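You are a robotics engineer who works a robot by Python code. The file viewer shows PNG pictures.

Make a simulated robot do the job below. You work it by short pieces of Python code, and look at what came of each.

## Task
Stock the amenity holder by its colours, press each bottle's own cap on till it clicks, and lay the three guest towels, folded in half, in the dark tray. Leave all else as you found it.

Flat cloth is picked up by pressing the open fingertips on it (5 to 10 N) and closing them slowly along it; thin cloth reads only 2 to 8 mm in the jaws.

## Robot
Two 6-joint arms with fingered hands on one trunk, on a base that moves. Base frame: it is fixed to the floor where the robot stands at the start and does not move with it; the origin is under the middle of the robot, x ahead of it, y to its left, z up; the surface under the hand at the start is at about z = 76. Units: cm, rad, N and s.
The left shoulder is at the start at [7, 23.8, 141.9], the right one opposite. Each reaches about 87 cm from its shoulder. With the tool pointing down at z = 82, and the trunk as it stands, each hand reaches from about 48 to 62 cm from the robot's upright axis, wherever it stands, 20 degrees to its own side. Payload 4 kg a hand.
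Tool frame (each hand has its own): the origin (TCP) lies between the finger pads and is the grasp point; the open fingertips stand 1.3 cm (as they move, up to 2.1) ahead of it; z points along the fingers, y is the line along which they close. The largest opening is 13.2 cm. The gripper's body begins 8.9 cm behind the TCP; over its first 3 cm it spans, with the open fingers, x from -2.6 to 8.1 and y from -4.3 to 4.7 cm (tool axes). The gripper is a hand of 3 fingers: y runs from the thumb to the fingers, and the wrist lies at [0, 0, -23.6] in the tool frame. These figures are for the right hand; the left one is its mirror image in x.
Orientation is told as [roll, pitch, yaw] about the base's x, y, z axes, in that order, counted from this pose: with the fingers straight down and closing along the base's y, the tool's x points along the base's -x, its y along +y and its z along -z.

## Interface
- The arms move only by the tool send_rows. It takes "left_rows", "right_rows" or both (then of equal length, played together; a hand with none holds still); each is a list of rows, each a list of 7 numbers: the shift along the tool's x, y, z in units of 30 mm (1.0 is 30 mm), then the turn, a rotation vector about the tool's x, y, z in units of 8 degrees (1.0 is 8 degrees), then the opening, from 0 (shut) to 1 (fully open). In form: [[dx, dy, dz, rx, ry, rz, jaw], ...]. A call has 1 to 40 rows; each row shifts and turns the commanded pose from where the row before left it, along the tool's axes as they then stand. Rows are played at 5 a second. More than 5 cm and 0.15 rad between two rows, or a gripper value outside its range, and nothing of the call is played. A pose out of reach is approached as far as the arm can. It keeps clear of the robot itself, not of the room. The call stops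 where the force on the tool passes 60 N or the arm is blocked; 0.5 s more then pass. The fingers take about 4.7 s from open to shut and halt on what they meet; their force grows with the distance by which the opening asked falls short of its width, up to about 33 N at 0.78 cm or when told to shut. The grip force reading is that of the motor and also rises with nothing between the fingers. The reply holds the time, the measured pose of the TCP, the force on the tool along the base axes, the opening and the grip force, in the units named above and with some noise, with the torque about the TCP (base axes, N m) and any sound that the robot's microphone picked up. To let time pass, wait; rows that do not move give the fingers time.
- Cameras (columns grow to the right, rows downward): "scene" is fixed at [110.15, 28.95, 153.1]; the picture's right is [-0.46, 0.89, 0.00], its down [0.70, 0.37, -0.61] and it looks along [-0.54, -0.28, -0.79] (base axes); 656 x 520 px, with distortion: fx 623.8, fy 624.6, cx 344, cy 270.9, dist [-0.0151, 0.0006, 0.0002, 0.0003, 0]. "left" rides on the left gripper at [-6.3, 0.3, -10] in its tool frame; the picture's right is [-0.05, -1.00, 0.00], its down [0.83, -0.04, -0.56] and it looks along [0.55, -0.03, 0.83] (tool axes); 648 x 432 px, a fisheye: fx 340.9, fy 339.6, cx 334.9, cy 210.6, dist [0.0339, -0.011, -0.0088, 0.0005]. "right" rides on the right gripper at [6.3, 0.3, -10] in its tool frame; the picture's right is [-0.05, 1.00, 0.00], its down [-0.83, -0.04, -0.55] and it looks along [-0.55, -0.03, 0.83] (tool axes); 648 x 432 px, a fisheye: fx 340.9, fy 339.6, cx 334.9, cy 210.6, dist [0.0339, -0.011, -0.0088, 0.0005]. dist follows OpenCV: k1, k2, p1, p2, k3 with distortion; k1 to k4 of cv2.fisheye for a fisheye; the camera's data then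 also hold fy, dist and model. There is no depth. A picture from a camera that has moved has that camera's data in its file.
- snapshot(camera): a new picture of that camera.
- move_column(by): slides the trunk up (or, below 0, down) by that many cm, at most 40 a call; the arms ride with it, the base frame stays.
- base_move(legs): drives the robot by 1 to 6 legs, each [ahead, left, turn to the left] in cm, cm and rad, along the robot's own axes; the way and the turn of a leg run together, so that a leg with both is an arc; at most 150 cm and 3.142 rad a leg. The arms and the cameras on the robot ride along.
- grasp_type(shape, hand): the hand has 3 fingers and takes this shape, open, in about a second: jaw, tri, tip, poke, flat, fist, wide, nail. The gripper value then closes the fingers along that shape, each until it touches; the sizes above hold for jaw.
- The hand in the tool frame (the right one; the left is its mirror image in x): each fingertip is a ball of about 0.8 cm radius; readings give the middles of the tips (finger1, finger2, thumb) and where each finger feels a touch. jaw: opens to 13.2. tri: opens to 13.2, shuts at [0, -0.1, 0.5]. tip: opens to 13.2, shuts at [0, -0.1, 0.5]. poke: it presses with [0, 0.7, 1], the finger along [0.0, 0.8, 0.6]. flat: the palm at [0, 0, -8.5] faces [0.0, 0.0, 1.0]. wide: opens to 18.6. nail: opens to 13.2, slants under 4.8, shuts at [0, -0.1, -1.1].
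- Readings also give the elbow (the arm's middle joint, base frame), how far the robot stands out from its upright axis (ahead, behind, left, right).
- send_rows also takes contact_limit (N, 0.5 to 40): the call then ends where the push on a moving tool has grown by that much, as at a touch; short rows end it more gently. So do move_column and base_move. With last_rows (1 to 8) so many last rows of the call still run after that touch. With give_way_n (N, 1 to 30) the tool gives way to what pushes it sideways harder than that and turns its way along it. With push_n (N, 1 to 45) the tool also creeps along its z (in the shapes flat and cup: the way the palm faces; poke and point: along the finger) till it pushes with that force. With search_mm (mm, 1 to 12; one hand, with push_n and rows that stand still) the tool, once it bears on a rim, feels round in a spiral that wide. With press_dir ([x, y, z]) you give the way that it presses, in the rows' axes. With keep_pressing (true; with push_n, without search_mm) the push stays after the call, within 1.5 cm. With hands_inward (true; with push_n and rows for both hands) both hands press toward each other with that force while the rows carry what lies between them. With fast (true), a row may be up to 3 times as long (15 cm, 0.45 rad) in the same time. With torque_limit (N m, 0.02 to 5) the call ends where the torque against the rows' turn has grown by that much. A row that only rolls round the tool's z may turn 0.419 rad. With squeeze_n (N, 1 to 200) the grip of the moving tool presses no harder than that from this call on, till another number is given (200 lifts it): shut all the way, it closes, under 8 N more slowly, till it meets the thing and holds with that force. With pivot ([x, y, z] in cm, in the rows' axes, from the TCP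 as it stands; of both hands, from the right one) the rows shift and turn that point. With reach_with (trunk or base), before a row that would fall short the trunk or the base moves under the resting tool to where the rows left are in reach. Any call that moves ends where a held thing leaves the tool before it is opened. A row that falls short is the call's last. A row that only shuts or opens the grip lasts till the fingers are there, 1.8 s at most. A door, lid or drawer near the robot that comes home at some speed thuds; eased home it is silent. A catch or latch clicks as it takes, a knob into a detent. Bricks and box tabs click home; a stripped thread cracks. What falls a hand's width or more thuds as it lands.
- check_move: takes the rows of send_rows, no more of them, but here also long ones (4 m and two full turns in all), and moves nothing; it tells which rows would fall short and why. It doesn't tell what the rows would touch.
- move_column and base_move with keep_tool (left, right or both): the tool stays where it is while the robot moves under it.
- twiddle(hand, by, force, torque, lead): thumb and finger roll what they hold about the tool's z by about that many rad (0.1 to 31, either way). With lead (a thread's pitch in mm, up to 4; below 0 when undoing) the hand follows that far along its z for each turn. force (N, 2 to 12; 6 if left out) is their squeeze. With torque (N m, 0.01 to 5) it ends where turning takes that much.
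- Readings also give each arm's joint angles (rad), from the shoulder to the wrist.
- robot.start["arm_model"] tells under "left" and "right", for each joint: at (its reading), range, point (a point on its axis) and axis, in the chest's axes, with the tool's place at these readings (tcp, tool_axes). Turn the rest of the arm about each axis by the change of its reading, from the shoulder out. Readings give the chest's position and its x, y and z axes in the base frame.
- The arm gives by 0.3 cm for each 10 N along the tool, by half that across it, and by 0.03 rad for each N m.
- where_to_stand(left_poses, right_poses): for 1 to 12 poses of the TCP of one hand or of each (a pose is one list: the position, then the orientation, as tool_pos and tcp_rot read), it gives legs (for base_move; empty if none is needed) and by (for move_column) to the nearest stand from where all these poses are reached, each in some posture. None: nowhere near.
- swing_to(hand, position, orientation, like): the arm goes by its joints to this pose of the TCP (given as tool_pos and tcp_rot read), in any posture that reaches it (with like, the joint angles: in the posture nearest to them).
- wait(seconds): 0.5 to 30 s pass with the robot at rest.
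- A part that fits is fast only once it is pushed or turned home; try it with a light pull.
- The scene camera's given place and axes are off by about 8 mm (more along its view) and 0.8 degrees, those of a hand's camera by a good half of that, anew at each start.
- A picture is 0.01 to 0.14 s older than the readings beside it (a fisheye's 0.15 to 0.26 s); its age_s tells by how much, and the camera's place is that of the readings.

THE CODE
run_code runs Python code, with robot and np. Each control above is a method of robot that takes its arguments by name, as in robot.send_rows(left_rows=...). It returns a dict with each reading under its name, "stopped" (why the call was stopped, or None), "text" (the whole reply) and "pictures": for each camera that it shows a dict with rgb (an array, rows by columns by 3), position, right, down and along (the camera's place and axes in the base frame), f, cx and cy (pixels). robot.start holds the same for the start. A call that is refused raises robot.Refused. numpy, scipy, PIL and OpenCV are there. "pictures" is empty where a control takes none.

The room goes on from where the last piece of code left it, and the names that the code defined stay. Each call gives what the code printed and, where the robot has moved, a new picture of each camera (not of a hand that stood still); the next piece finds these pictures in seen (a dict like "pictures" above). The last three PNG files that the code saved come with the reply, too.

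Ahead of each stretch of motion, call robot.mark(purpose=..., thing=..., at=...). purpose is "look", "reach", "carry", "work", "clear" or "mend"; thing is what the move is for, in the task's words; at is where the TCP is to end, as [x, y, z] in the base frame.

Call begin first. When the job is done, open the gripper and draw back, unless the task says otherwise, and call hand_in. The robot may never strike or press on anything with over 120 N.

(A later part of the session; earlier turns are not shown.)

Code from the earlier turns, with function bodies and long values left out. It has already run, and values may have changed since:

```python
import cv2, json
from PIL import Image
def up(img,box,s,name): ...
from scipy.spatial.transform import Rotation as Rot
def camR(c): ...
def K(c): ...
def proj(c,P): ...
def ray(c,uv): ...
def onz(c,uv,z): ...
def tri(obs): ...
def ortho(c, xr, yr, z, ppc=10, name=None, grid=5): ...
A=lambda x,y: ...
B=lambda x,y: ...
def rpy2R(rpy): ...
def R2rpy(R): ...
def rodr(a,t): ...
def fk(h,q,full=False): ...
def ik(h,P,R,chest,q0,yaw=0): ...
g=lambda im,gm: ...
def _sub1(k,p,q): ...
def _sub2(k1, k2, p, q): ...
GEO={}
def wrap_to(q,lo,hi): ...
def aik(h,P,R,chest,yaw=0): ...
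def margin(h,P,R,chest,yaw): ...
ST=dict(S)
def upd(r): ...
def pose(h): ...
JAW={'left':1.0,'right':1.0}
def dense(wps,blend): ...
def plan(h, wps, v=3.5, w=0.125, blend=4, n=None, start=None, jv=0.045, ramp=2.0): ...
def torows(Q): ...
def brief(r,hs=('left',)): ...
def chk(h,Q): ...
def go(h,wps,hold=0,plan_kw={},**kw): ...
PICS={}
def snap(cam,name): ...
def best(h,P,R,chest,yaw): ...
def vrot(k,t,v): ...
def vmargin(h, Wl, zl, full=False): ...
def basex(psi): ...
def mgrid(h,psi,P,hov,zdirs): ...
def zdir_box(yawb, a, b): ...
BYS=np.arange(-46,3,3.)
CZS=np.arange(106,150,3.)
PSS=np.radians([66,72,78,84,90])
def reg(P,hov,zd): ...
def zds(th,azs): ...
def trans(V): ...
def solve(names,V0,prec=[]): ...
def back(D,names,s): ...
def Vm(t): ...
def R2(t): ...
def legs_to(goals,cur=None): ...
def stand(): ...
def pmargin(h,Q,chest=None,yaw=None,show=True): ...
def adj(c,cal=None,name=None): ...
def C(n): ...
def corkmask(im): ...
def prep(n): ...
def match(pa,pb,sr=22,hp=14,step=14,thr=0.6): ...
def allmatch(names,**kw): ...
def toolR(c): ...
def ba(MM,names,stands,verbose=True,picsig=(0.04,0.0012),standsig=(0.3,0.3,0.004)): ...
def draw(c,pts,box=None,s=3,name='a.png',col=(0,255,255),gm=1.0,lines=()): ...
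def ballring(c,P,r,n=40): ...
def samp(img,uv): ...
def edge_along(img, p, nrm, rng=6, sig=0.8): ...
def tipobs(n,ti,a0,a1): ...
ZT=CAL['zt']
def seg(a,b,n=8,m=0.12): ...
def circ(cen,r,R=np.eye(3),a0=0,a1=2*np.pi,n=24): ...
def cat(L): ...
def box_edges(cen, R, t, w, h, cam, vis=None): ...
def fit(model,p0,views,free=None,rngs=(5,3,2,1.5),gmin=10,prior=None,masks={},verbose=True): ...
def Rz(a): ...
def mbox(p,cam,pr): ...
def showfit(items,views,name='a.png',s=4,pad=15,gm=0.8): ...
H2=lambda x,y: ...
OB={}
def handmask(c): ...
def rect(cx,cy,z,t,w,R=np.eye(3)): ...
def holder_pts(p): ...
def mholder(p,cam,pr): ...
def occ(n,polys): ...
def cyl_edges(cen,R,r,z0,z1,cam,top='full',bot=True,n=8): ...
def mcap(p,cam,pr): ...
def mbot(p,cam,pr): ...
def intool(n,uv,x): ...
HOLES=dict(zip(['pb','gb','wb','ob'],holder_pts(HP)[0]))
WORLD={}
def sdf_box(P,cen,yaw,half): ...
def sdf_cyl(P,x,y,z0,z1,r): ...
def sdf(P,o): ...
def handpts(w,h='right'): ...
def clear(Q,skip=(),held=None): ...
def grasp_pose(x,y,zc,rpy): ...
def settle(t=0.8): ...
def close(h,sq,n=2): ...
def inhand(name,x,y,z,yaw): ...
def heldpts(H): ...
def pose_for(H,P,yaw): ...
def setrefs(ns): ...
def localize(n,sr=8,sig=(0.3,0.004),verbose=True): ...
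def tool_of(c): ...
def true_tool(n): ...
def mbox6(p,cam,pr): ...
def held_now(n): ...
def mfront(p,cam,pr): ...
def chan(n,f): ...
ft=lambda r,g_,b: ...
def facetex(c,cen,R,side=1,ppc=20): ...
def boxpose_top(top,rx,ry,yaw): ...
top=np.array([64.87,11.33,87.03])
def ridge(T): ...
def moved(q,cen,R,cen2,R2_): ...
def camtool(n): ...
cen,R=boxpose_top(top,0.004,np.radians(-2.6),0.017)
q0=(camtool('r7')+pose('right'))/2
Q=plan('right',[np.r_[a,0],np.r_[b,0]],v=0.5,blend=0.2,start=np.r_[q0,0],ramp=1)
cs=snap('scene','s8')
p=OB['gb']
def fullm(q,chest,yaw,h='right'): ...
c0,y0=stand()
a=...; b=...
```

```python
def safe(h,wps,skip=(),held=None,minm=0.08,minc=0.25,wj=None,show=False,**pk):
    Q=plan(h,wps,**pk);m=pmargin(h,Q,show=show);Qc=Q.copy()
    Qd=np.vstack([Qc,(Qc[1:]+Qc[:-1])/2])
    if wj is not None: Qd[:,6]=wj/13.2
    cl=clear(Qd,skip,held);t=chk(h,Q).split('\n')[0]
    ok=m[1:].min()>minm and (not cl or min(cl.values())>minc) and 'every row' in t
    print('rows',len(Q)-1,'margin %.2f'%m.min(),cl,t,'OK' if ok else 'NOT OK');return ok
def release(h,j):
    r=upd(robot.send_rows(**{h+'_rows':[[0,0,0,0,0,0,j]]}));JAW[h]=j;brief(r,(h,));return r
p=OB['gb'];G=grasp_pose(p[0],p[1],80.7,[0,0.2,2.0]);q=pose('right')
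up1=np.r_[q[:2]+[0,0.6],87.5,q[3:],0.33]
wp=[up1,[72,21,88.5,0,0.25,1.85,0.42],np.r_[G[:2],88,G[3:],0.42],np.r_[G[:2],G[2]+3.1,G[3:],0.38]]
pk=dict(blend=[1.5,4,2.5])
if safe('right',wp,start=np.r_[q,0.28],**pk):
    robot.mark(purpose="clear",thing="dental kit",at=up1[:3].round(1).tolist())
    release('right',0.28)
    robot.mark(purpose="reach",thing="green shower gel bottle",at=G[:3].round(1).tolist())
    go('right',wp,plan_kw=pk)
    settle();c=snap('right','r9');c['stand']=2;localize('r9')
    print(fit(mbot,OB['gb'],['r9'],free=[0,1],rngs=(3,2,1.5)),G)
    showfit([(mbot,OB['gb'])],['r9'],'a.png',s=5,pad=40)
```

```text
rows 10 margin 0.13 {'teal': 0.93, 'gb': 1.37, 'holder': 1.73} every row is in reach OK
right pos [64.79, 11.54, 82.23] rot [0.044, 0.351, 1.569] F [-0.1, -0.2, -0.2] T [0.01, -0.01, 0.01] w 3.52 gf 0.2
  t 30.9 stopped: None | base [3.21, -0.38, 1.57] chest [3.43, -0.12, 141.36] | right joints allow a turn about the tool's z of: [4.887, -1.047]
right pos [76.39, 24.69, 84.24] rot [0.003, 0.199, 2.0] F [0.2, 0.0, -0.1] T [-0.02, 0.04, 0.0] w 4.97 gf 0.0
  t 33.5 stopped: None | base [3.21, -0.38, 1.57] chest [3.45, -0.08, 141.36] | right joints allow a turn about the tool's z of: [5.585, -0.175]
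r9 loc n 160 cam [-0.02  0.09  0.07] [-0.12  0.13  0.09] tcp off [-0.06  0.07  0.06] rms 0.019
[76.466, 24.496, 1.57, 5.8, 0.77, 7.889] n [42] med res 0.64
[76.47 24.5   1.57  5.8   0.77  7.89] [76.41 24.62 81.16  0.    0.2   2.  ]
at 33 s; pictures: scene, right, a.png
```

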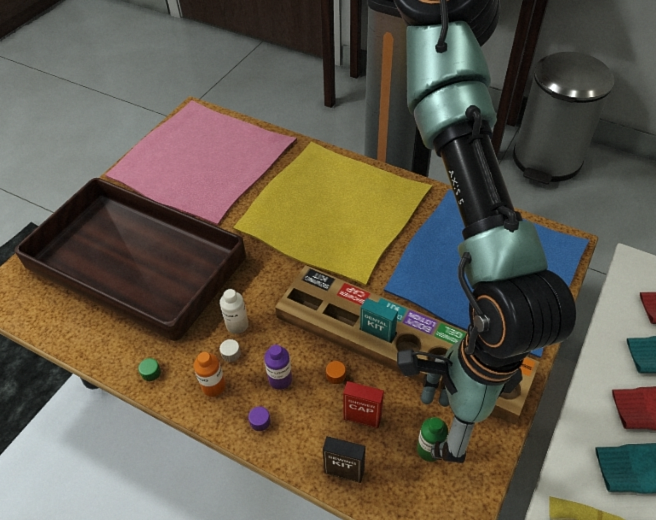

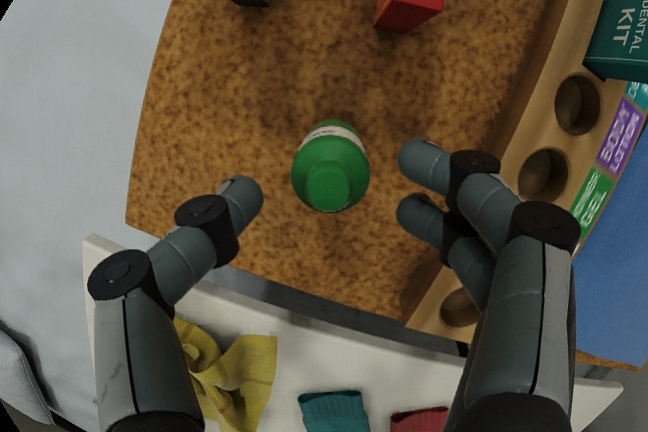

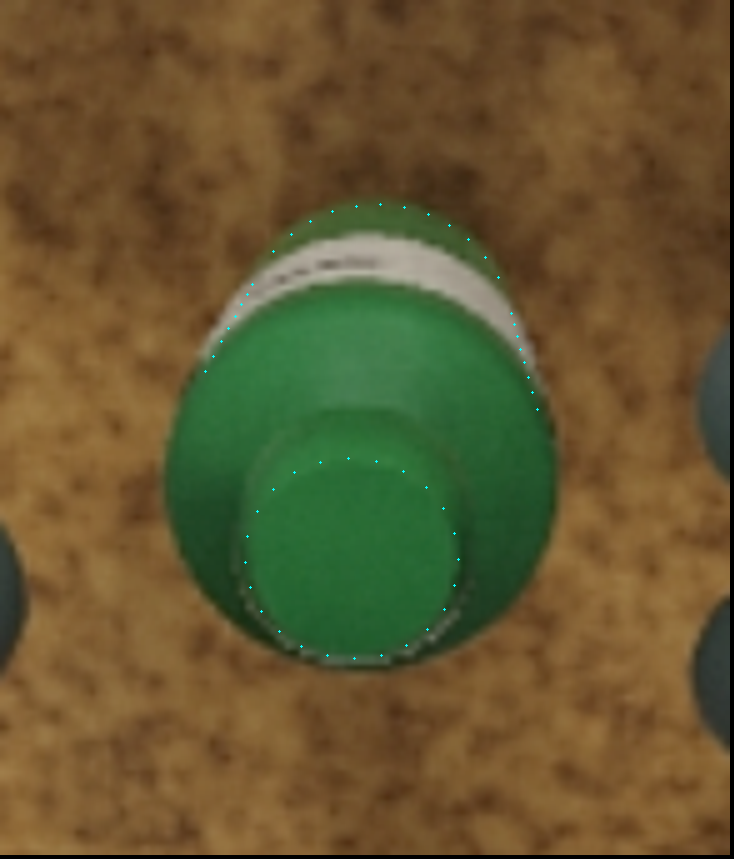

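```python
r=upd(robot.move_column(by=-3.1));brief(r,('right',))
r=close('right',8,1)
p=OB['gb'];HELD=inhand('gb',p[0],p[1],ZT,2.0);WORLD.pop('gb')
hov=pose_for(HELD,HOLES['gb']+[0,0,0.7],1.45);q=pose('right');print(hov)
wp=[np.r_[q[:2],q[2]+4.2,q[3:],0],np.r_[hov[:2]+[1.5,0.8],hov[2]+0.9,hov[3:],0],np.r_[hov,0]]
pk=dict(blend=[2,1.5],v=3)
if 2.3<ST['right_grip_width']<3.3 and safe('right',wp,skip=['table'],held=heldpts(HELD),wj=3,**pk):
    robot.mark(purpose="carry",thing="green shower gel bottle",at=hov[:3].round(1).tolist())
    go('right',wp,plan_kw=pk);settle();c=snap('right','r10');c['stand']=2;cs=snap('scene','s10');localize('r10')
    print(ST['right_fingertips'],ST['right_touch'])
    up(c['rgb'],(200,60,480,300),4,'a.png');up(cs['rgb'],(370,260,520,410),6,'b.png')
```

```text
right pos [76.49, 24.63, 81.18] rot [0.002, 0.199, 2.0] F [0.0, 0.0, -0.3] T [-0.03, 0.01, 0.0] w 4.99 gf 0.0
  t 34.5 stopped: None | base [3.21, -0.38, 1.57] chest [3.44, -0.09, 138.23] | 
right pos [76.39, 24.67, 81.12] rot [0.002, 0.199, 2.0] F [-0.1, -0.2, -0.3] T [0.01, -0.02, 0.0] w 2.62 gf 8.3
  t 36.4 stopped: None | base [3.21, -0.38, 1.57] chest [3.45, -0.06, 138.23] | right joints allow a turn about the tool's z of: [5.585, -0.175]
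{'right_fingertips': [[1.13, 2.03, 0.51], [-1.13, 2.08, 0.52], [-0.03, -2.2, 0.44]], 'right_touch': [[0.91, 1.49, 0.44], [-0.76, 1.52, 0.63], [0.12, -1.56, 0.5]]}
[64.84 21.03 84.49  0.    0.2   1.45]
rows 8 margin 0.13 {'holder': 0.69} every row is in reach OK
right pos [64.89, 21.01, 84.53] rot [-0.004, 0.199, 1.452] F [0.7, 0.0, -1.2] T [-0.03, 0.12, -0.02] w 2.62 gf 8.1
  t 38.3 stopped: None | base [3.21, -0.38, 1.57] chest [3.45, -0.1, 138.23] | right joints allow a turn about the tool's z of: [4.538, -1.222]
r10 loc n 131 cam [0.05 0.17 0.03] [-0.03 -0.07 -0.01] tcp off [0.06 0.17 0.03] rms 0.024
[[1.13, 2.03, 0.51], [-1.13, 2.08, 0.52], [-0.03, -2.2, 0.44]] [[0.94, 1.53, 0.38], [-0.73, 1.44, 0.67], [0.14, -1.48, 0.39]]
at 38 s; pictures: scene, right, left, a.png, b.png
```

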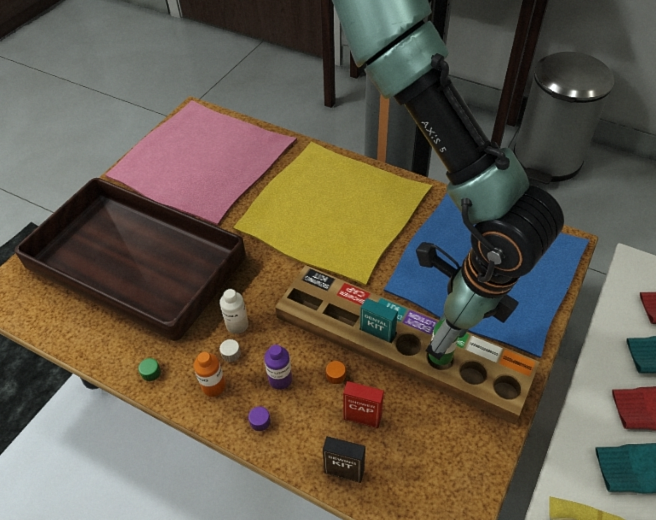

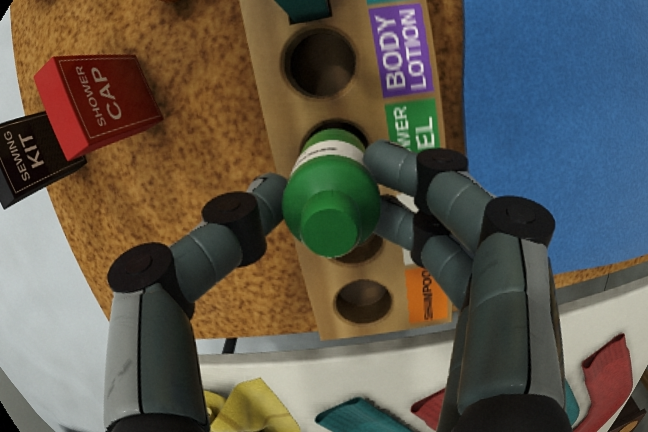

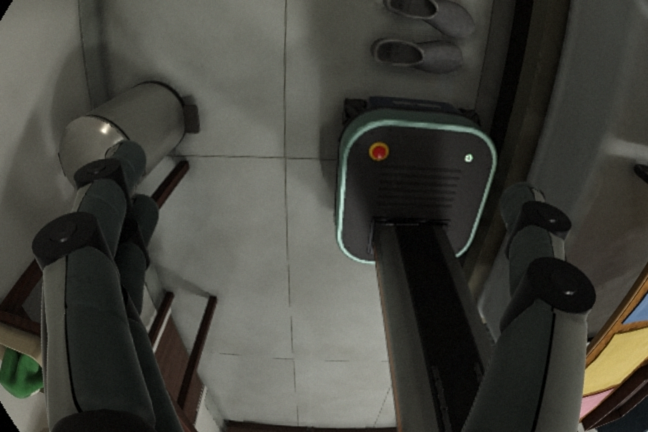

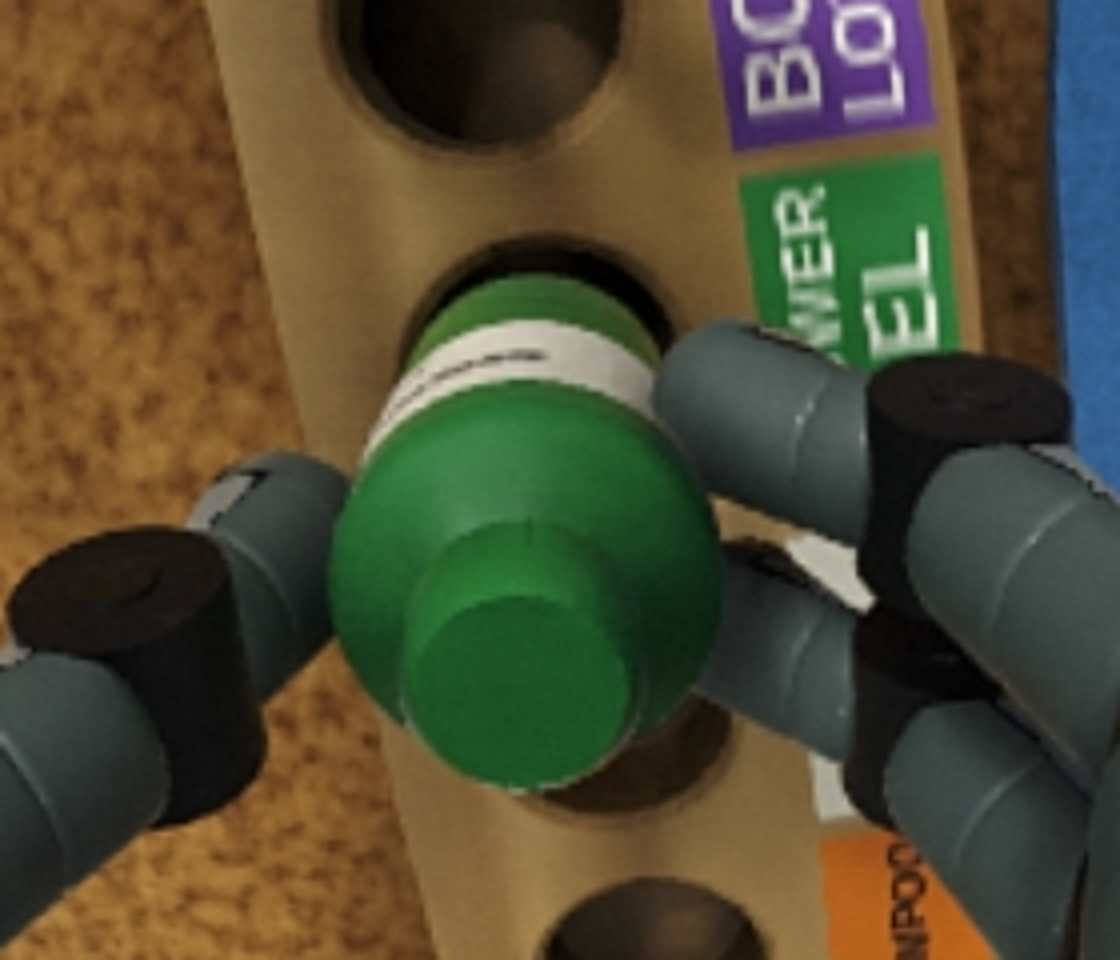

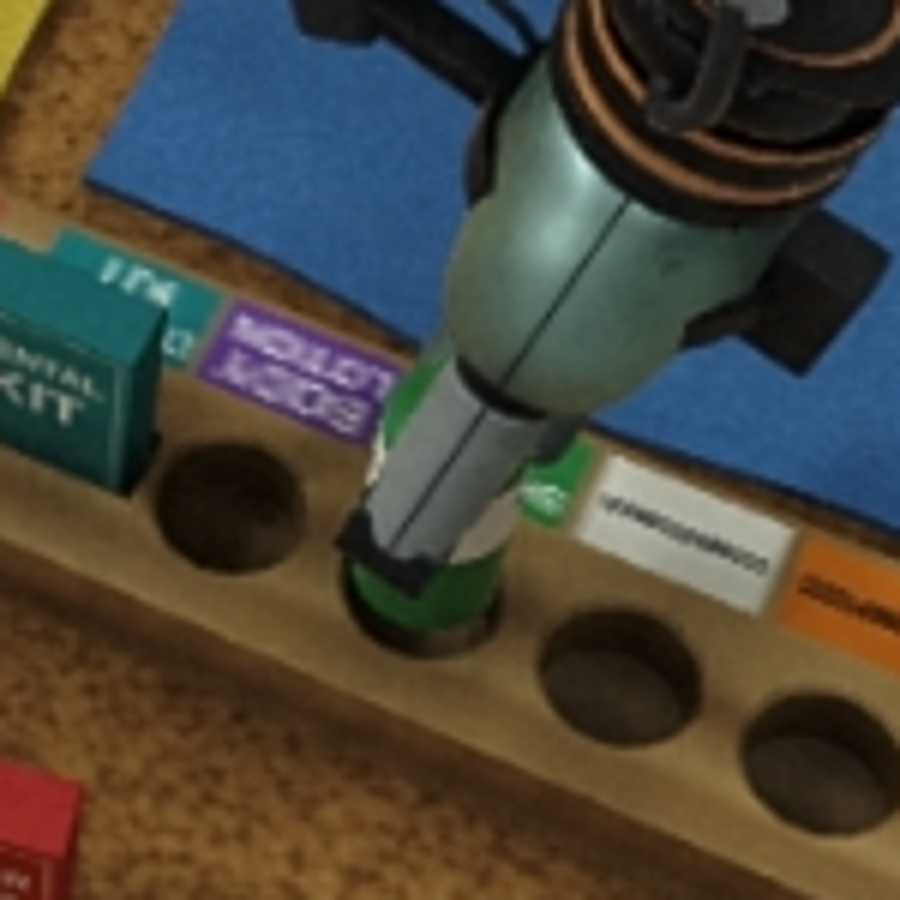

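```python
BD=[1.6,5.9,0.8,7.87]
def bot_edges(cen,R,cam,bd,cenr,Rr):
    r,zs,rn,zt=bd;cl=Rr.T@(cam-cenr);D=np.hypot(cl[0],cl[1]);a=np.arctan2(cl[1],cl[0]);da=np.arccos(min(r/D,0.95))
    L=[circ(cen,r,R,a-da*.85,a+da*.85,16),circ(cen+R@[0,0,zt],rn,R,n=20)]
    for s in (1,-1):
        e=np.array([r*np.cos(a+s*da),r*np.sin(a+s*da),0]);L.append(seg(cen+R@e,cen+R@(e+[0,0,zs]),6))
        L.append(circ(cen+R@[0,0,zs],r,R,a+s*da,a+s*(da+1.0),8))
    return cat(L)
def Rxy(a,b): return Rot.from_rotvec([a,b,0]).as_matrix()
def mbot5(p,cam,pr): return bot_edges(p[:3],Rxy(*p[3:5]),cam,p[5:9],pr[:3],Rxy(*pr[3:5]))
pb0=fit(mbot5,[76.46,24.52,ZT,0,0]+BD,['r9','r4','s0'],free=[0,1,5,6,7,8],rngs=(3,2,1.5));BD=list(pb0[5:])
showfit([(mbot5,pb0)],['r9','r4'],'b.png',s=6,pad=10)
def fitbot(n,extra=()):
    tp,R=true_tool(n);cen=tp+R@HELD['p'];ax=(R@HELD['R'])[:,2]
    p=fit(mbot5,list(cen)+[-ax[1],ax[0]]+BD,[n]+list(extra),free=[0,1,2,3,4],rngs=(7,4,2,1.5),prior=[.3,.3,.1,.06,.06,1,1,1,1])
    print('pred',cen,'fit',p[:3],'tilt deg',np.degrees(p[3:5]));showfit([(mbot5,p)],[n]+list(extra),'a.png',s=6,pad=10);return p
pf=fitbot('r10');print(HOLES['gb'])
```

```text
[76.446, 24.541, 76.25, 0.0, 0.0, 1.619, 6.102, 0.784, 7.956] n [57, 54, 59] med res 0.29
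[64.926, 20.983, 79.625, -0.015, -0.013, 1.619, 6.102, 0.784, 7.956] n [54] med res 0.24
pred [64.96 21.05 79.71] fit [64.93 20.98 79.62] tilt deg [-0.83 -0.75]
[64.83 20.88 78.92]
at 38 s; pictures: b.png, a.png
```

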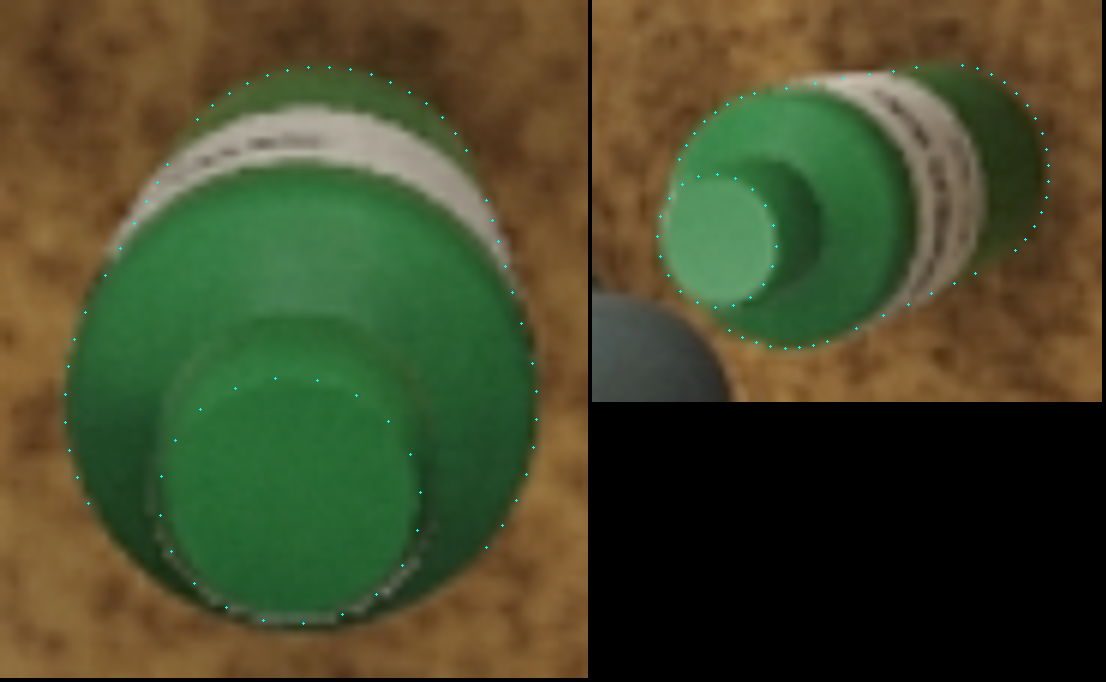

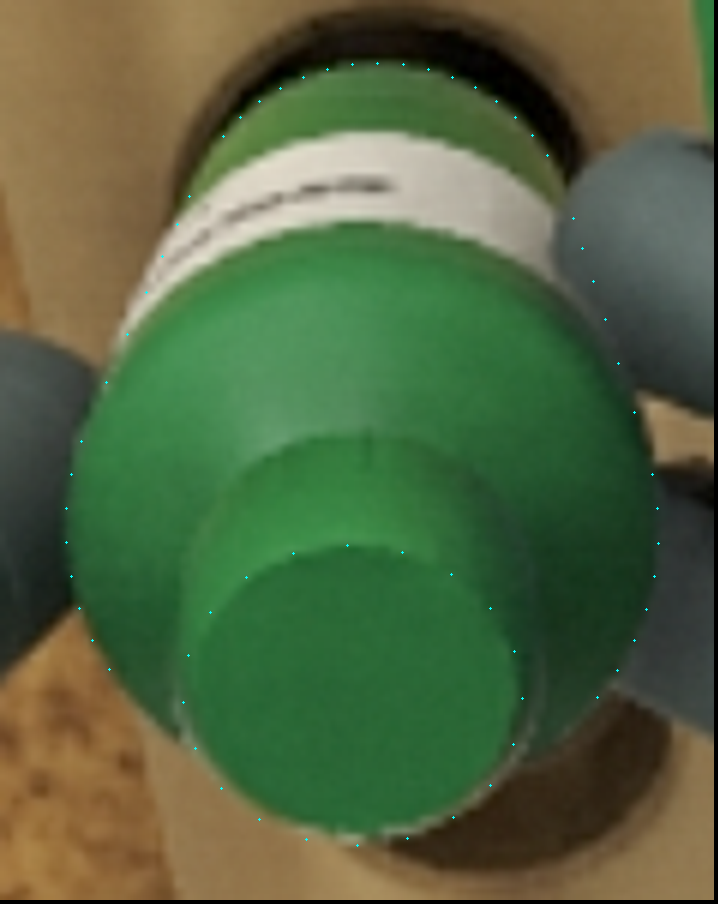

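```python
def insert(n,cen,R,hole,thing,lim=4,zend=76.45,keepyaw=True):
    q0=(camtool(n)+pose('right'))/2
    a=moved(q0,np.array(cen),R,np.array([hole[0],hole[1],min(cen[2]-0.2,79.35)]),np.eye(3));b=a.copy();b[2]+=zend-min(cen[2]-0.2,79.35)
    robot.mark(purpose="carry",thing=thing,at=b[:3].round(1).tolist())
    r=go('right',[np.r_[a,0],np.r_[b,0]],plan_kw=dict(v=0.5,w=0.03,blend=0.2,start=np.r_[q0,0],ramp=1),contact_limit=lim)
    fz=zend+pose('right')[2]-b[2];print('foot z %.2f'%fz);return fz
fz=insert('r10',pf[:3],Rxy(*pf[3:5]),HOLES['gb'],"green shower gel bottle")
WORLD['gb']=('bot',*HOLES['gb'][:2],76.7,0)
```

```text
right pos [64.82, 20.84, 81.68] rot [0.017, 0.188, 1.454] F [0.2, 0.5, -0.3] T [-0.04, 0.03, 0.01] w 2.66 gf 8.1
  t 40.6 stopped: stopped in row 8 (right hand): the force on the tool changed by as much as was asked; the commanded pose now lies on the row's line, as far along as the tool got | base [3.21, -0.38, 1.57] chest [3.44, -0.09, 138.23] | right joints allow a turn about the tool's z of: [4.712, -1.222] / stopped in row 8 (right hand): the force on the tool changed by as much as was asked; the commanded pose now lies on the row's line, as far along as the tool got
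foot z 76.77
at 41 s; pictures: scene, right
```

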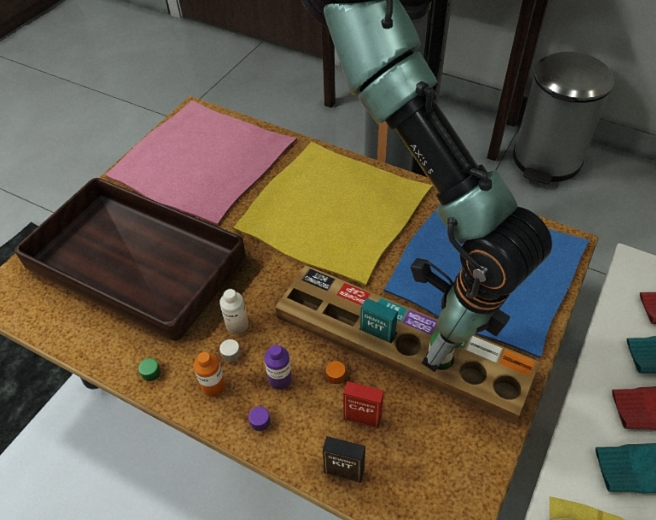

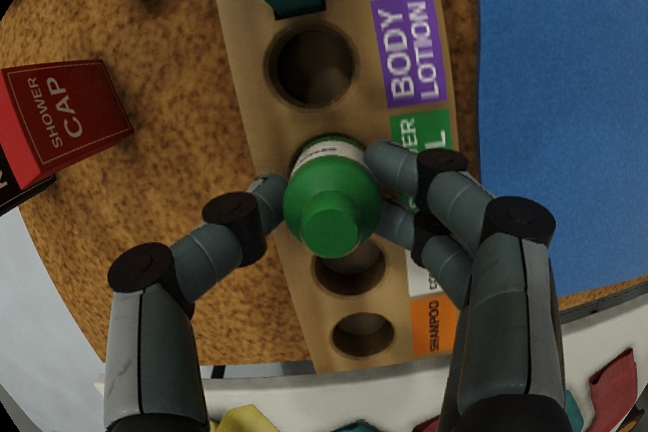

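```python
def basex(psi):
    a=abs(psi);return 25.4-max(21.5*np.cos(a)+22.3*np.sin(a),12*np.cos(a)+10*np.sin(a)+12)
def vfull(h,Wl,Rl):
    G=GEO[h];ax=G['ax'];zl=Rl[...,2];m,q1,q2,q3,wp,E,d=vmargin(h,Wl,zl,True)
    fa=ax[4]*np.sign(ax[4]@(G['W']-G['E']))
    f=vrot(ax[0],q1-G['at'][0],vrot(ax[1],q2-G['at'][1],vrot(ax[3],q3-G['at'][3],np.broadcast_to(fa,Wl.shape))))
    n=np.cross(f,zl);y=Rl[...,1];a=np.arctan2((np.cross(n,y)*zl).sum(-1),(n*y).sum(-1))
    j7=(-1.57+a+np.pi)%(2*np.pi)-np.pi if h=='right' else (1.57-a+np.pi)%(2*np.pi)-np.pi
    return np.minimum(m,3.0-np.abs(j7)),j7
q=pose('right');c0,y0=stand();Rc=Rz(y0);R=rpy2R(q[3:]);print(vfull('right',((q[:3]-23.63*R[:,2]-c0)@Rc)[None],(Rc.T@R)[None]),ST['right_joint angles'])
def reg2(P,hovs,Rs):
    out=[]
    for psi in PSS:
        Rc=Rz(psi);o=None;Cc=np.stack(np.broadcast_arrays(basex(psi),BYS[:,None],CZS[None,:]),-1)
        for dz in hovs:
            W=np.array(P)+[0,0,dz]-(23.63+0.47)*Rs[:,:,2];Wl=(W[None,None]-Cc[:,:,None])@Rc
            m=vfull('right',Wl,np.broadcast_to(Rc.T@Rs,Wl.shape+(3,)))[0];o=m if o is None else np.minimum(o,m)
        out.append(o)
    return np.stack(out)
BYS=np.arange(-45.4,3,3.);CZS=np.arange(108.2,150,2.5);PSS=np.radians([60,66,72,78,84,90])
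AZP=list(range(-10,151,15));AZQ=[55,70,90,110,125]
RS=lambda pit,ys:np.array([rpy2R([0,pit,np.radians(y)]) for y in ys])
OPT={}
for k in ('pb','ob','wb','gc','pc','wc','oc'):
    OPT[k]=[];cap=k[1]=='c';hole=HOLES[k[0]+'b']
    for pit in [0,0.1,-0.1,0.2,-0.2]:
        ma=reg2([OB[k][0],OB[k][1],77.3 if cap else 80.7],(0,5),RS(pit,AZP));mb=reg2([hole[0],hole[1],84.3 if cap else 81.2],(0,3.5),RS(pit,AZQ))
        OPT[k].append((pit,abs(pit)*(4 if cap else 2),ma.max(-1)>0.12,mb.max(-1)>0.17,ma,mb))
for k in ('blk','red'):
    OPT[k]=[]
    for pit in [-0.35,-0.2,0,0.2,0.35]:
        ma=reg2([OB[k][0],OB[k][1],81.3],(0,4),RS(pit,[np.degrees(OB[k][2])+90]));mb=reg2([*HOLES[k][:2],81.8],(0,3.5),RS(pit,[90]))
        OPT[k].append((pit,abs(pit)*0.7,ma[...,0]>0.10,mb[...,0]>0.15,ma,mb))
pg,bg=np.meshgrid(PSS,BYS,indexing='ij');pg=pg.ravel();bg=bg.ravel()
Cb=np.abs(bg[:,None]-bg[None])/40+np.abs(pg[:,None]-pg[None])*1.5;Cb=np.where(Cb>0,Cb+1,0)
Cz=np.abs(CZS[:,None]-CZS[None])/40;Cz=np.where(Cz>0,Cz+0.6,0)
def replan(n1,n2):
    c0,y0=stand();V0=np.full((len(pg),len(CZS)),1e6);V0[np.argmin(np.abs(pg-y0)*50+np.abs(bg-c0[1])),np.argmin(np.abs(CZS-c0[2]))]=0
    D1=solve(n1,V0);D2=solve(n2,D1[(1<<len(n1))-1][0]);V=D2[(1<<len(n2))-1][0]
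    s=np.unravel_index(V.argmin(),V0.shape);print(V.min());o2,s=back(D2,n2,s);o1,s=back(D1,n1,s);print('\n'.join(o1+o2))
replan(['blk','red','wb','ob','pb'],['gc','pc','wc','oc'])
```

```text
(array([0.41]), array([-1.74])) [-0.546, 1.114, 0.0, 1.309, 1.264, -1.115, -1.735]
8.962477796076938
red lean 0.35 pick (90,0,138) m0.23 az-10  place (78,0,138) m0.31 az55
pb lean -0.1 pick (78,0,138) m0.18 az65  place (78,0,138) m0.28 az110
wb lean 0.2 pick (78,0,138) m0.14 az50  place (78,0,138) m0.44 az110
blk lean 0 pick (78,0,113) m0.10 az-10  place (60,-9,113) m0.22 az55
ob lean -0.2 pick (60,-9,113) m0.37 az35  place (60,-9,113) m0.28 az55
gc lean -0.2 pick (60,-9,113) m0.22 az5  place (66,-3,113) m0.20 az70
pc lean -0.1 pick (66,-3,113) m0.15 az5  place (66,-3,113) m0.22 az70
wc lean 0 pick (66,-3,128) m0.18 az5  place (66,-3,128) m0.22 az55
oc lean 0 pick (66,-3,128) m0.31 az5  place (66,-3,128) m0.25 az55
at 41 s; pictures: none, as the robot has not moved
```

```python
p=OB['red'];G=grasp_pose(p[0],p[1],81.3,[0,0.35,p[2]+np.pi/2]);q=pose('right')
up1=np.r_[q[:2]+[0.3,1.8],87.0,0,0.33,1.55,0.37]
wp=[up1,np.r_[G[:2]+[0,0.3],87.3,G[3:],0.33],np.r_[G,0.27]];pk=dict(blend=[1.5,2.0])
ok=safe('right',wp,start=np.r_[q,0.35],show=True,**pk)
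if ok:
    robot.mark(purpose="clear",thing="green shower gel bottle",at=up1[:3].round(1).tolist())
    release('right',0.35)
    robot.mark(purpose="reach",thing="red shower cap box",at=G[:3].round(1).tolist())
    go('right',wp,plan_kw=pk)
    settle();c=snap('right','r11');c['stand']=2;localize('r11');print(true_tool('r11')[0],G)
```

```text
m [0.41 0.4  0.37 0.33 0.29 0.27 0.26 0.37 0.31 0.27] 
 roll [1.09 1.1  1.13 1.17 1.21 1.23 1.24 1.13 1.04 1.01] 
 pitch [-0.51 -0.5  -0.46 -0.43 -0.48 -0.52 -0.53 -0.39 -0.26 -0.22] 
 d [54. 54. 54. 54. 55. 56. 57. 59. 60. 61.] 
 wp [1.14 1.18 1.3  1.38 1.32 1.27 1.23 1.25 1.25 1.24] 
 j7 [-1.7 -1.7 -1.7 -1.8 -1.9 -2.  -2.2 -2.3 -2.4 -2.4] 
 elbow z min 120.9
rows 9 margin 0.26 {'gb': 0.7, 'red': 0.9, 'blk': 1.19, 'holder': 1.3} every row is in reach OK
right pos [64.86, 20.77, 81.65] rot [0.017, 0.188, 1.454] F [0.2, 0.3, -0.8] T [-0.08, 0.03, 0.01] w 4.6 gf 0.0
  t 41.8 stopped: None | base [3.21, -0.38, 1.57] chest [3.43, -0.1, 138.23] | right joints allow a turn about the tool's z of: [4.712, -1.222]
right pos [76.46, 15.11, 81.65] rot [0.003, 0.351, 1.782] F [0.2, 0.0, -0.2] T [-0.03, 0.04, -0.01] w 3.48 gf 0.0
  t 44.1 stopped: None | base [3.21, -0.38, 1.57] chest [3.44, -0.08, 138.23] | right joints allow a turn about the tool's z of: [5.411, -0.524]
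r11 loc n 215 cam [0.04 0.11 0.14] [-0.15  0.19 -0.02] tcp off [0.   0.08 0.13] rms 0.024
[76.41 15.22 81.78] [76.51 15.07 81.74  0.    0.35  1.78]
at 44 s; pictures: scene, right
```

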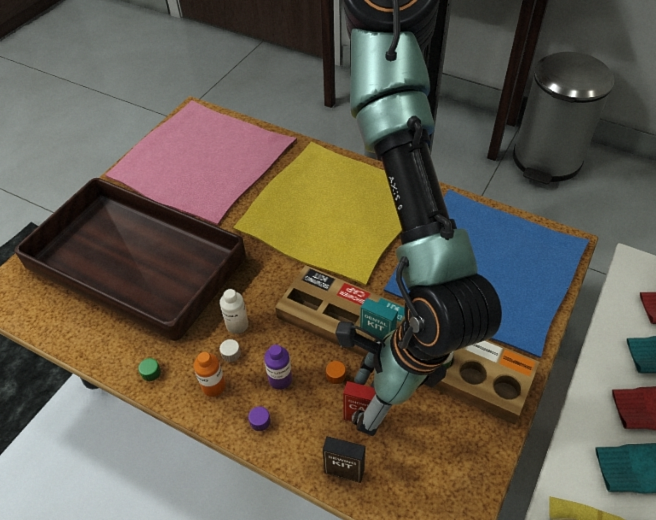

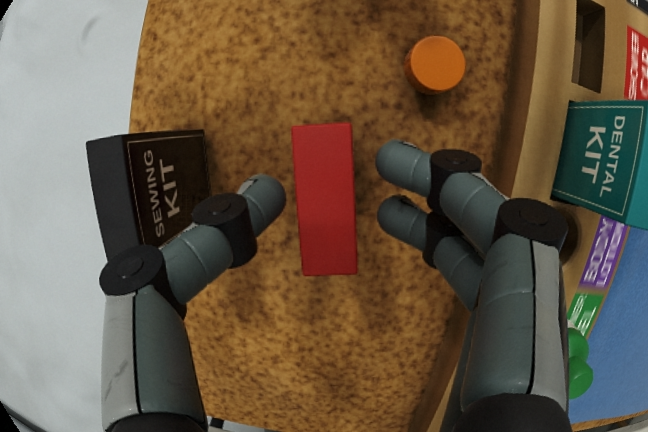

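```python
r=close('right',6,1)
def inhand2(name,x,y,z,yaw,off):
    return inhand(name,x-off[0],y-off[1],z-off[2],yaw)
p=OB['red'];HELD=inhand2('red',p[0],p[1],ZT,p[2],PICS['r11']['off']);WORLD.pop('red');q=pose('right')
wp=[np.r_[q[:2],87,q[3:],0],np.r_[72,19.5,90.8,q[3:],0]];pk=dict(blend=3)
if 1.2<ST['right_grip_width']<1.9 and safe('right',wp,skip=['table'],held=heldpts(HELD),wj=1.7,show=True,**pk):
    robot.mark(purpose="carry",thing="red shower cap box",at=[64.8,5.6,85.1])
    go('right',wp,plan_kw=pk)
    lg=legs_to([(-1.0,-0.6,np.radians(78))]);r=upd(robot.base_move(legs=lg));brief(r,('right',))
    settle();c=snap('right','r12');c['stand']=3;localize('r12',sr=12)
    hov=pose_for(HELD,HOLES['red']+[0,0,0.7]-c['off'],0);print(hov)
    wp=[np.r_[hov[:2]+[0.8,0],hov[2]+2,hov[3:],0],np.r_[hov,0]];pk=dict(blend=1.5,v=3)
    ok=safe('right',wp,skip=['table'],held=heldpts(HELD),wj=1.7,show=True,**pk)
```

```text
right pos [76.51, 15.11, 81.68] rot [0.002, 0.351, 1.782] F [0.2, 0.1, 0.0] T [-0.04, 0.03, 0.0] w 1.5 gf 6.3
  t 45.6 stopped: None | base [3.21, -0.38, 1.57] chest [3.46, -0.1, 138.23] | right joints allow a turn about the tool's z of: [5.411, -0.524]
{'right_fingertips': [[1.2, 1.41, 0.45], [-1.19, 1.37, 0.52], [-0.01, -1.64, 0.35]], 'right_touch': [[1.11, 0.81, 0.55], [-1.21, 0.74, 0.52], [-0.05, -0.99, 0.43]]}
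 m [0.26 0.3  0.38 0.25 0.15 0.05 0.  ] 
 roll [1.01 1.03 1.12 1.25 1.35 1.45 1.5 ] 
 pitch [-0.21 -0.25 -0.38 -0.54 -0.65 -0.74 -0.78] 
 d [61. 61. 59. 57. 56. 55. 54.] 
 wp [1.25 1.25 1.25 1.22 1.19 1.14 1.11] 
 j7 [-2.4 -2.4 -2.3 -2.2 -2.1 -2.1 -2. ] 
 elbow z min 120.8
rows 6 margin 0.00 {'blk': 1.25} right hand would fall short: row 5 (row 5: the arm can't take that pose from this posture; short by 0.4 cm and 0.0 rad; the last pose is in reach with the trunk moved by 5.0 cm; with reach_with the robot looks for a place from which the rows are in reach) NOT OK
at 46 s; pictures: scene, right
```

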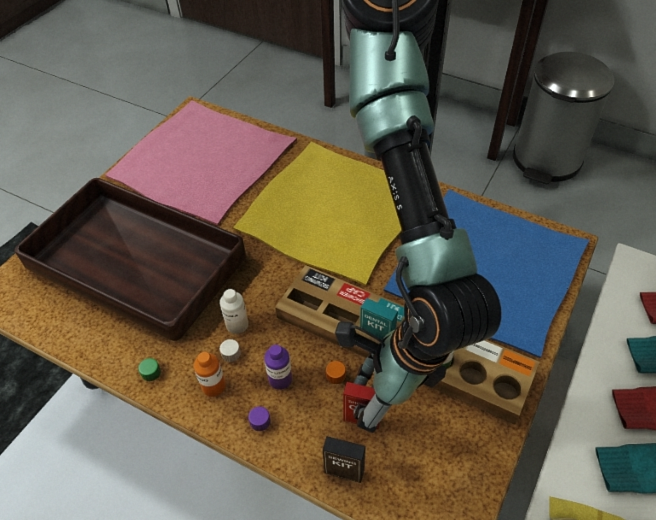

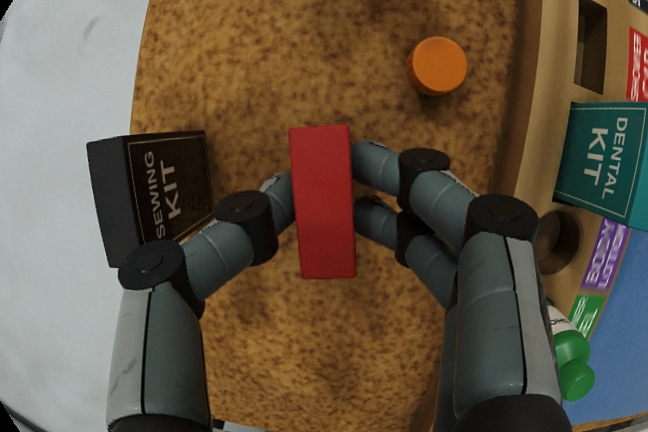

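```python
def ride(q,goal,cur=None):
    cur=np.array(ST['robot x, y, heading'] if cur is None else cur,float);goal=np.array(goal,float);t=goal[2]-cur[2];u=np.linalg.solve(Vm(t),R2(-cur[2])@(goal[:2]-cur[:2]));out=[]
    for s in np.linspace(0,1,15):
        p=cur[:2]+R2(cur[2])@Vm(t*s)@u*s;x=np.array(q,float).copy();x[:2]=p+R2(t*s)@(x[:2]-cur[:2]);x[5]+=t*s;out.append(x)
    return np.array(out)
q=pose('right');goal=(-1.0,-0.6,np.radians(78))
wp=[np.r_[q[:2],85.5,q[3:],0],np.r_[72.5,21.5,86.5,q[3:],0]];pk=dict(blend=2.5)
Rd=ride(np.r_[wp[-1][:6],0.13],goal);cl=clear(Rd,held=heldpts(HELD));print(Rd[-1],cl)
hov=pose_for(HELD,HOLES['red']+[0,0,0.7],0)
Q=plan('right',[np.r_[hov[:2]+[1,0],hov[2]+0.8,hov[3:],0],np.r_[hov,0]],start=Rd[-1],blend=1.5);m=pmargin('right',Q,[goal[0]+.2,goal[1]+.3,138.2],goal[2]);Q[:,6]=.13;print(clear(Q,held=heldpts(HELD)))
if (not cl or min(cl.values())>0.8) and m.min()>0.12 and safe('right',wp,skip=['table'],held=heldpts(HELD),wj=1.7,**pk):
    robot.mark(purpose="carry",thing="red shower cap box",at=[64.8,5.6,85.1])
    go('right',wp,plan_kw=pk)
    lg=legs_to([goal]);r=upd(robot.base_move(legs=lg));brief(r,('right',))
    settle();c=snap('right','r12');c['stand']=3;localize('r12',sr=12)
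    hov=pose_for(HELD,HOLES['red']+[0,0,0.7]-c['off'],0);print(hov)
    wp=[np.r_[hov[:2]+[1,0],hov[2]+0.8,hov[3:],0],np.r_[hov,0]];pk=dict(blend=1.5,v=3)
    if safe('right',wp,skip=['table'],held=heldpts(HELD),wj=1.7,**pk):
        go('right',wp,plan_kw=pk);settle();c=snap('right','r13');c['stand']=3;cs=snap('scene','s13');localize('r13',sr=12)
        up(cs['rgb'],(280,230,420,350),7,'b.png')
```

```text
[71.32  6.45 86.5   0.    0.35  1.57  0.13] {}
 m [0.41 0.4  0.38 0.36 0.33 0.33 0.34] 
 roll [1.09 1.1  1.12 1.14 1.17 1.17 1.16] 
 pitch [-0.26 -0.28 -0.34 -0.41 -0.48 -0.52 -0.52] 
 d [57. 57. 56. 55. 54. 53. 53.] 
 wp [1.41 1.4  1.38 1.36 1.33 1.31 1.31] 
 j7 [-2.2 -2.2 -2.1 -2.1 -2.  -1.9 -1.9] 
 elbow z min 123.1
{'holder': 0.69, 'teal': 1.15}
rows 6 margin 0.26 {'blk': 1.25} every row is in reach OK
right pos [72.47, 21.46, 86.54] rot [0.002, 0.351, 1.782] F [0.3, 0.0, -0.1] T [-0.03, 0.04, -0.01] w 1.39 gf 5.9
  t 47.3 stopped: None | base [3.21, -0.38, 1.57] chest [3.44, -0.1, 138.23] | right joints allow a turn about the tool's z of: [5.061, -0.698]
legs [[-0.66, 4.17, -0.21]] box max x 25.5 max y 27.4
right pos [71.27, 6.73, 86.55] rot [0.002, 0.351, 1.576] F [0.3, 0.0, -0.6] T [-0.06, 0.05, -0.01] w 1.39 gf 5.5
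  t 49.1 stopped: None | base [-1.12, -0.43, 1.368] chest [-0.74, -0.3, 138.23] | 
r12 loc n 203 cam [-0.    0.09  0.07] [-0.06  0.04  0.04] tcp off [-0.02  0.08  0.07] rms 0.015
[64.85  5.65 85.11  0.    0.35  1.57]
rows 5 margin 0.32 {'holder': 0.62, 'teal': 1.16} every row is in reach OK
right pos [64.85, 5.7, 85.08] rot [0.0, 0.351, 1.576] F [0.1, 0.1, -0.5] T [-0.06, 0.01, 0.01] w 1.39 gf 5.8
  t 50.4 stopped: None | base [-1.13, -0.43, 1.368] chest [-0.73, -0.32, 138.23] | right joints allow a turn about the tool's z of: [4.887, -1.047]
r13 loc n 198 cam [0.11 0.04 0.1 ] [-0.13  0.01  0.1 ] tcp off [0.11 0.01 0.09] rms 0.025
at 50 s; pictures: scene, right, left, b.png
```

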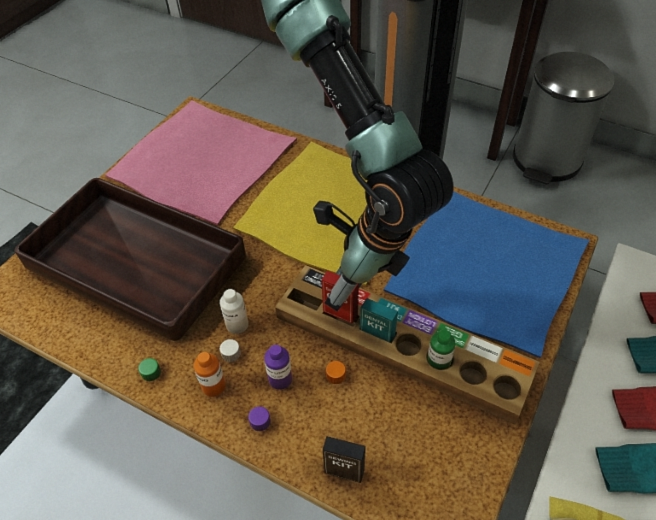

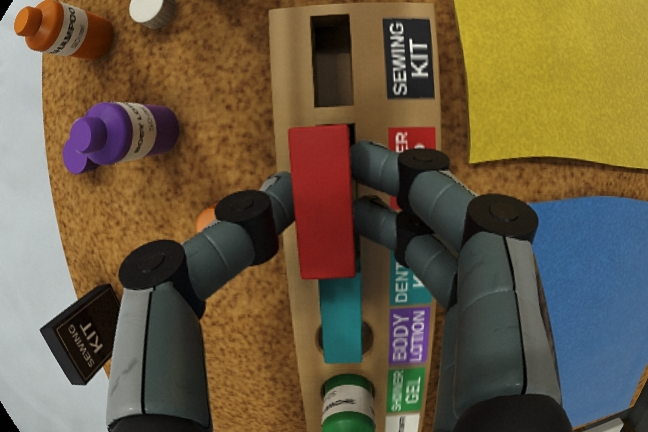

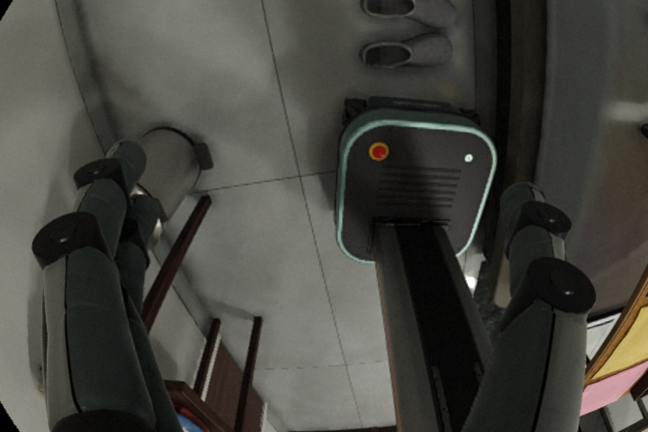

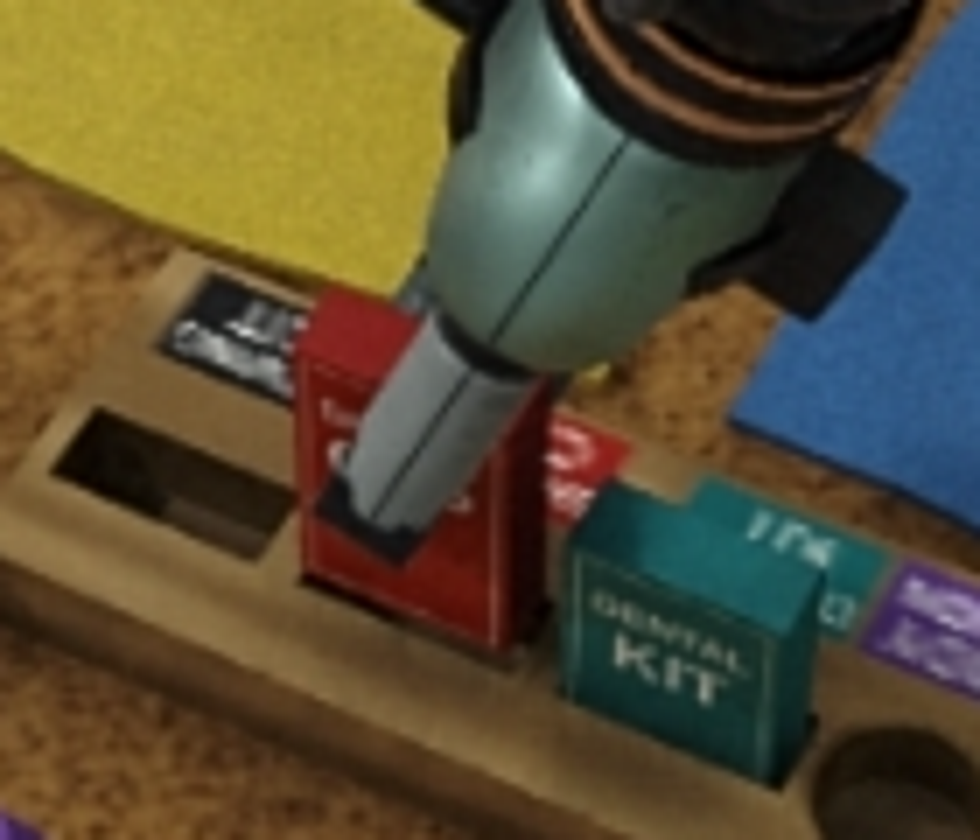

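```python
def mtop(p,cam,pr): return rect(p[0],p[1],p[2],1.76,4.72,Rz(p[3]))
def boxmeasure(n,s):
    tp,R=true_tool(n);t0=tp+R@(HELD['p']+HELD['R']@[0,0,7.45]);Rb=R@HELD['R'];yaw=np.arctan2(Rb[1,0],Rb[0,0])
    pt=fit(mtop,list(t0)+[yaw],[n],rngs=(7,4,2,1.5),prior=[.3,.3,.05,.05]);print('pred top',t0,yaw)
    ims=[]
    for ry in (-4,-3,-2,-1,0,1,2):
        cen,Rr=boxpose_top(pt[:3],0,np.radians(ry),pt[3]);T=facetex(C(s),cen,Rr)[0];ims.append(T);print(ry,cen,ridge(T))
    im=np.hstack(ims).clip(0,255).astype(np.uint8);im=cv2.resize(g(im,0.6),None,fx=2,fy=2,interpolation=cv2.INTER_CUBIC)
    for i in range(len(ims)): cv2.rectangle(im,(int((i*112+8.8)*2),int(9*2)),(int((i*112+103.2)*2),int(158*2)),(255,255,0),1)
    Image.fromarray(im).save('a.png');return pt
pt=boxmeasure('r13','s13');print(HOLES['red'])
```

```text
[65.034, 5.458, 87.301, 0.011] n [24] med res 0.34
pred top [64.89  5.45 87.08] 0.005043489781396273
-4 [65.55  5.46 79.87] (-2.25, 2.3, 0.8)
-3 [65.42  5.46 79.86] (-2.3, 2.25, 0.65)
-2 [65.29  5.46 79.86] (-2.3, 2.2, 0.5)
-1 [65.16  5.46 79.85] (-2.3, 2.15, 0.3)
0 [65.03  5.46 79.85] (-2.3, 2.1, 0.1)
1 [64.9   5.46 79.85] (-2.3, 2.05, 0.0)
2 [64.77  5.46 79.86] (-2.15, 2.0, 0.85)
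[64.81  5.45 78.92]
at 50 s; pictures: a.png
```

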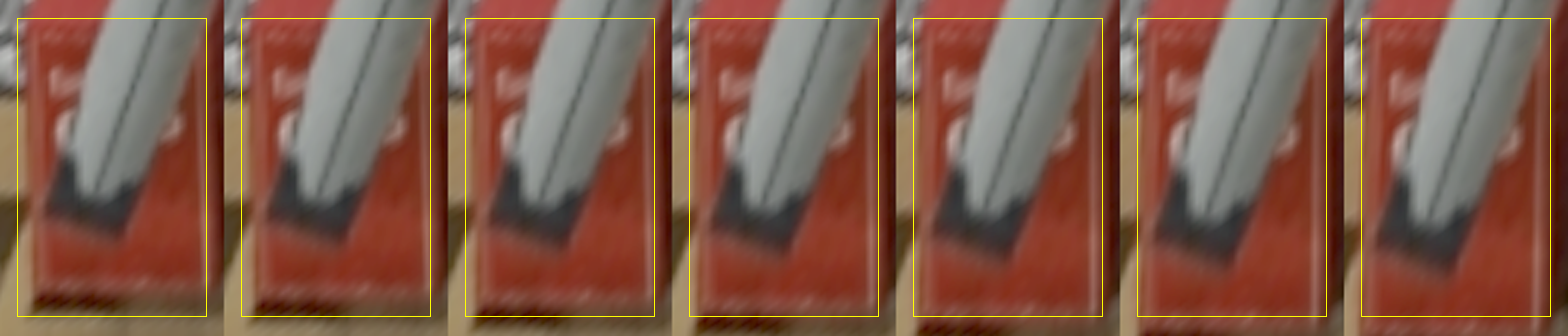

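```python
def boxfoot(pt,s,z):
    top=np.r_[pt[:2],z];rs=np.arange(-5,3.1,0.5);v=[]
    for ry in rs:
        cen,Rr=boxpose_top(top,0,np.radians(ry),pt[3]);v.append(ridge(facetex(C(s),cen,Rr)[0]))
    v=np.array(v);k=(v[:,2]>0.06)&(v[:,2]<0.75)&(np.r_[np.diff(v[:,2]),0]<=0);k&=np.cumsum(v[:,2]<0.06)==0
    a=np.polyfit(v[k,2],rs[k],1);ry=np.polyval(a,0.27);cen,Rr=boxpose_top(top,0,np.radians(ry),pt[3]);print('ry %.1f'%ry,cen,ridge(facetex(C(s),cen,Rr)[0]));return cen,Rr
cen,Rr=boxfoot(pt,'s13',87.1)
if abs(cen[0]-65.02)<0.15:
    fz=insert('r13',cen,Rr,HOLES['red'],"red shower cap box");WORLD['red']=('box',*HOLES['red'][:2],76.7,0)
```

```text
ry -5.4 [65.73  5.46 79.68] (-2.2, 2.35, 0.25)
at 50 s; pictures: none, as the robot has not moved
```

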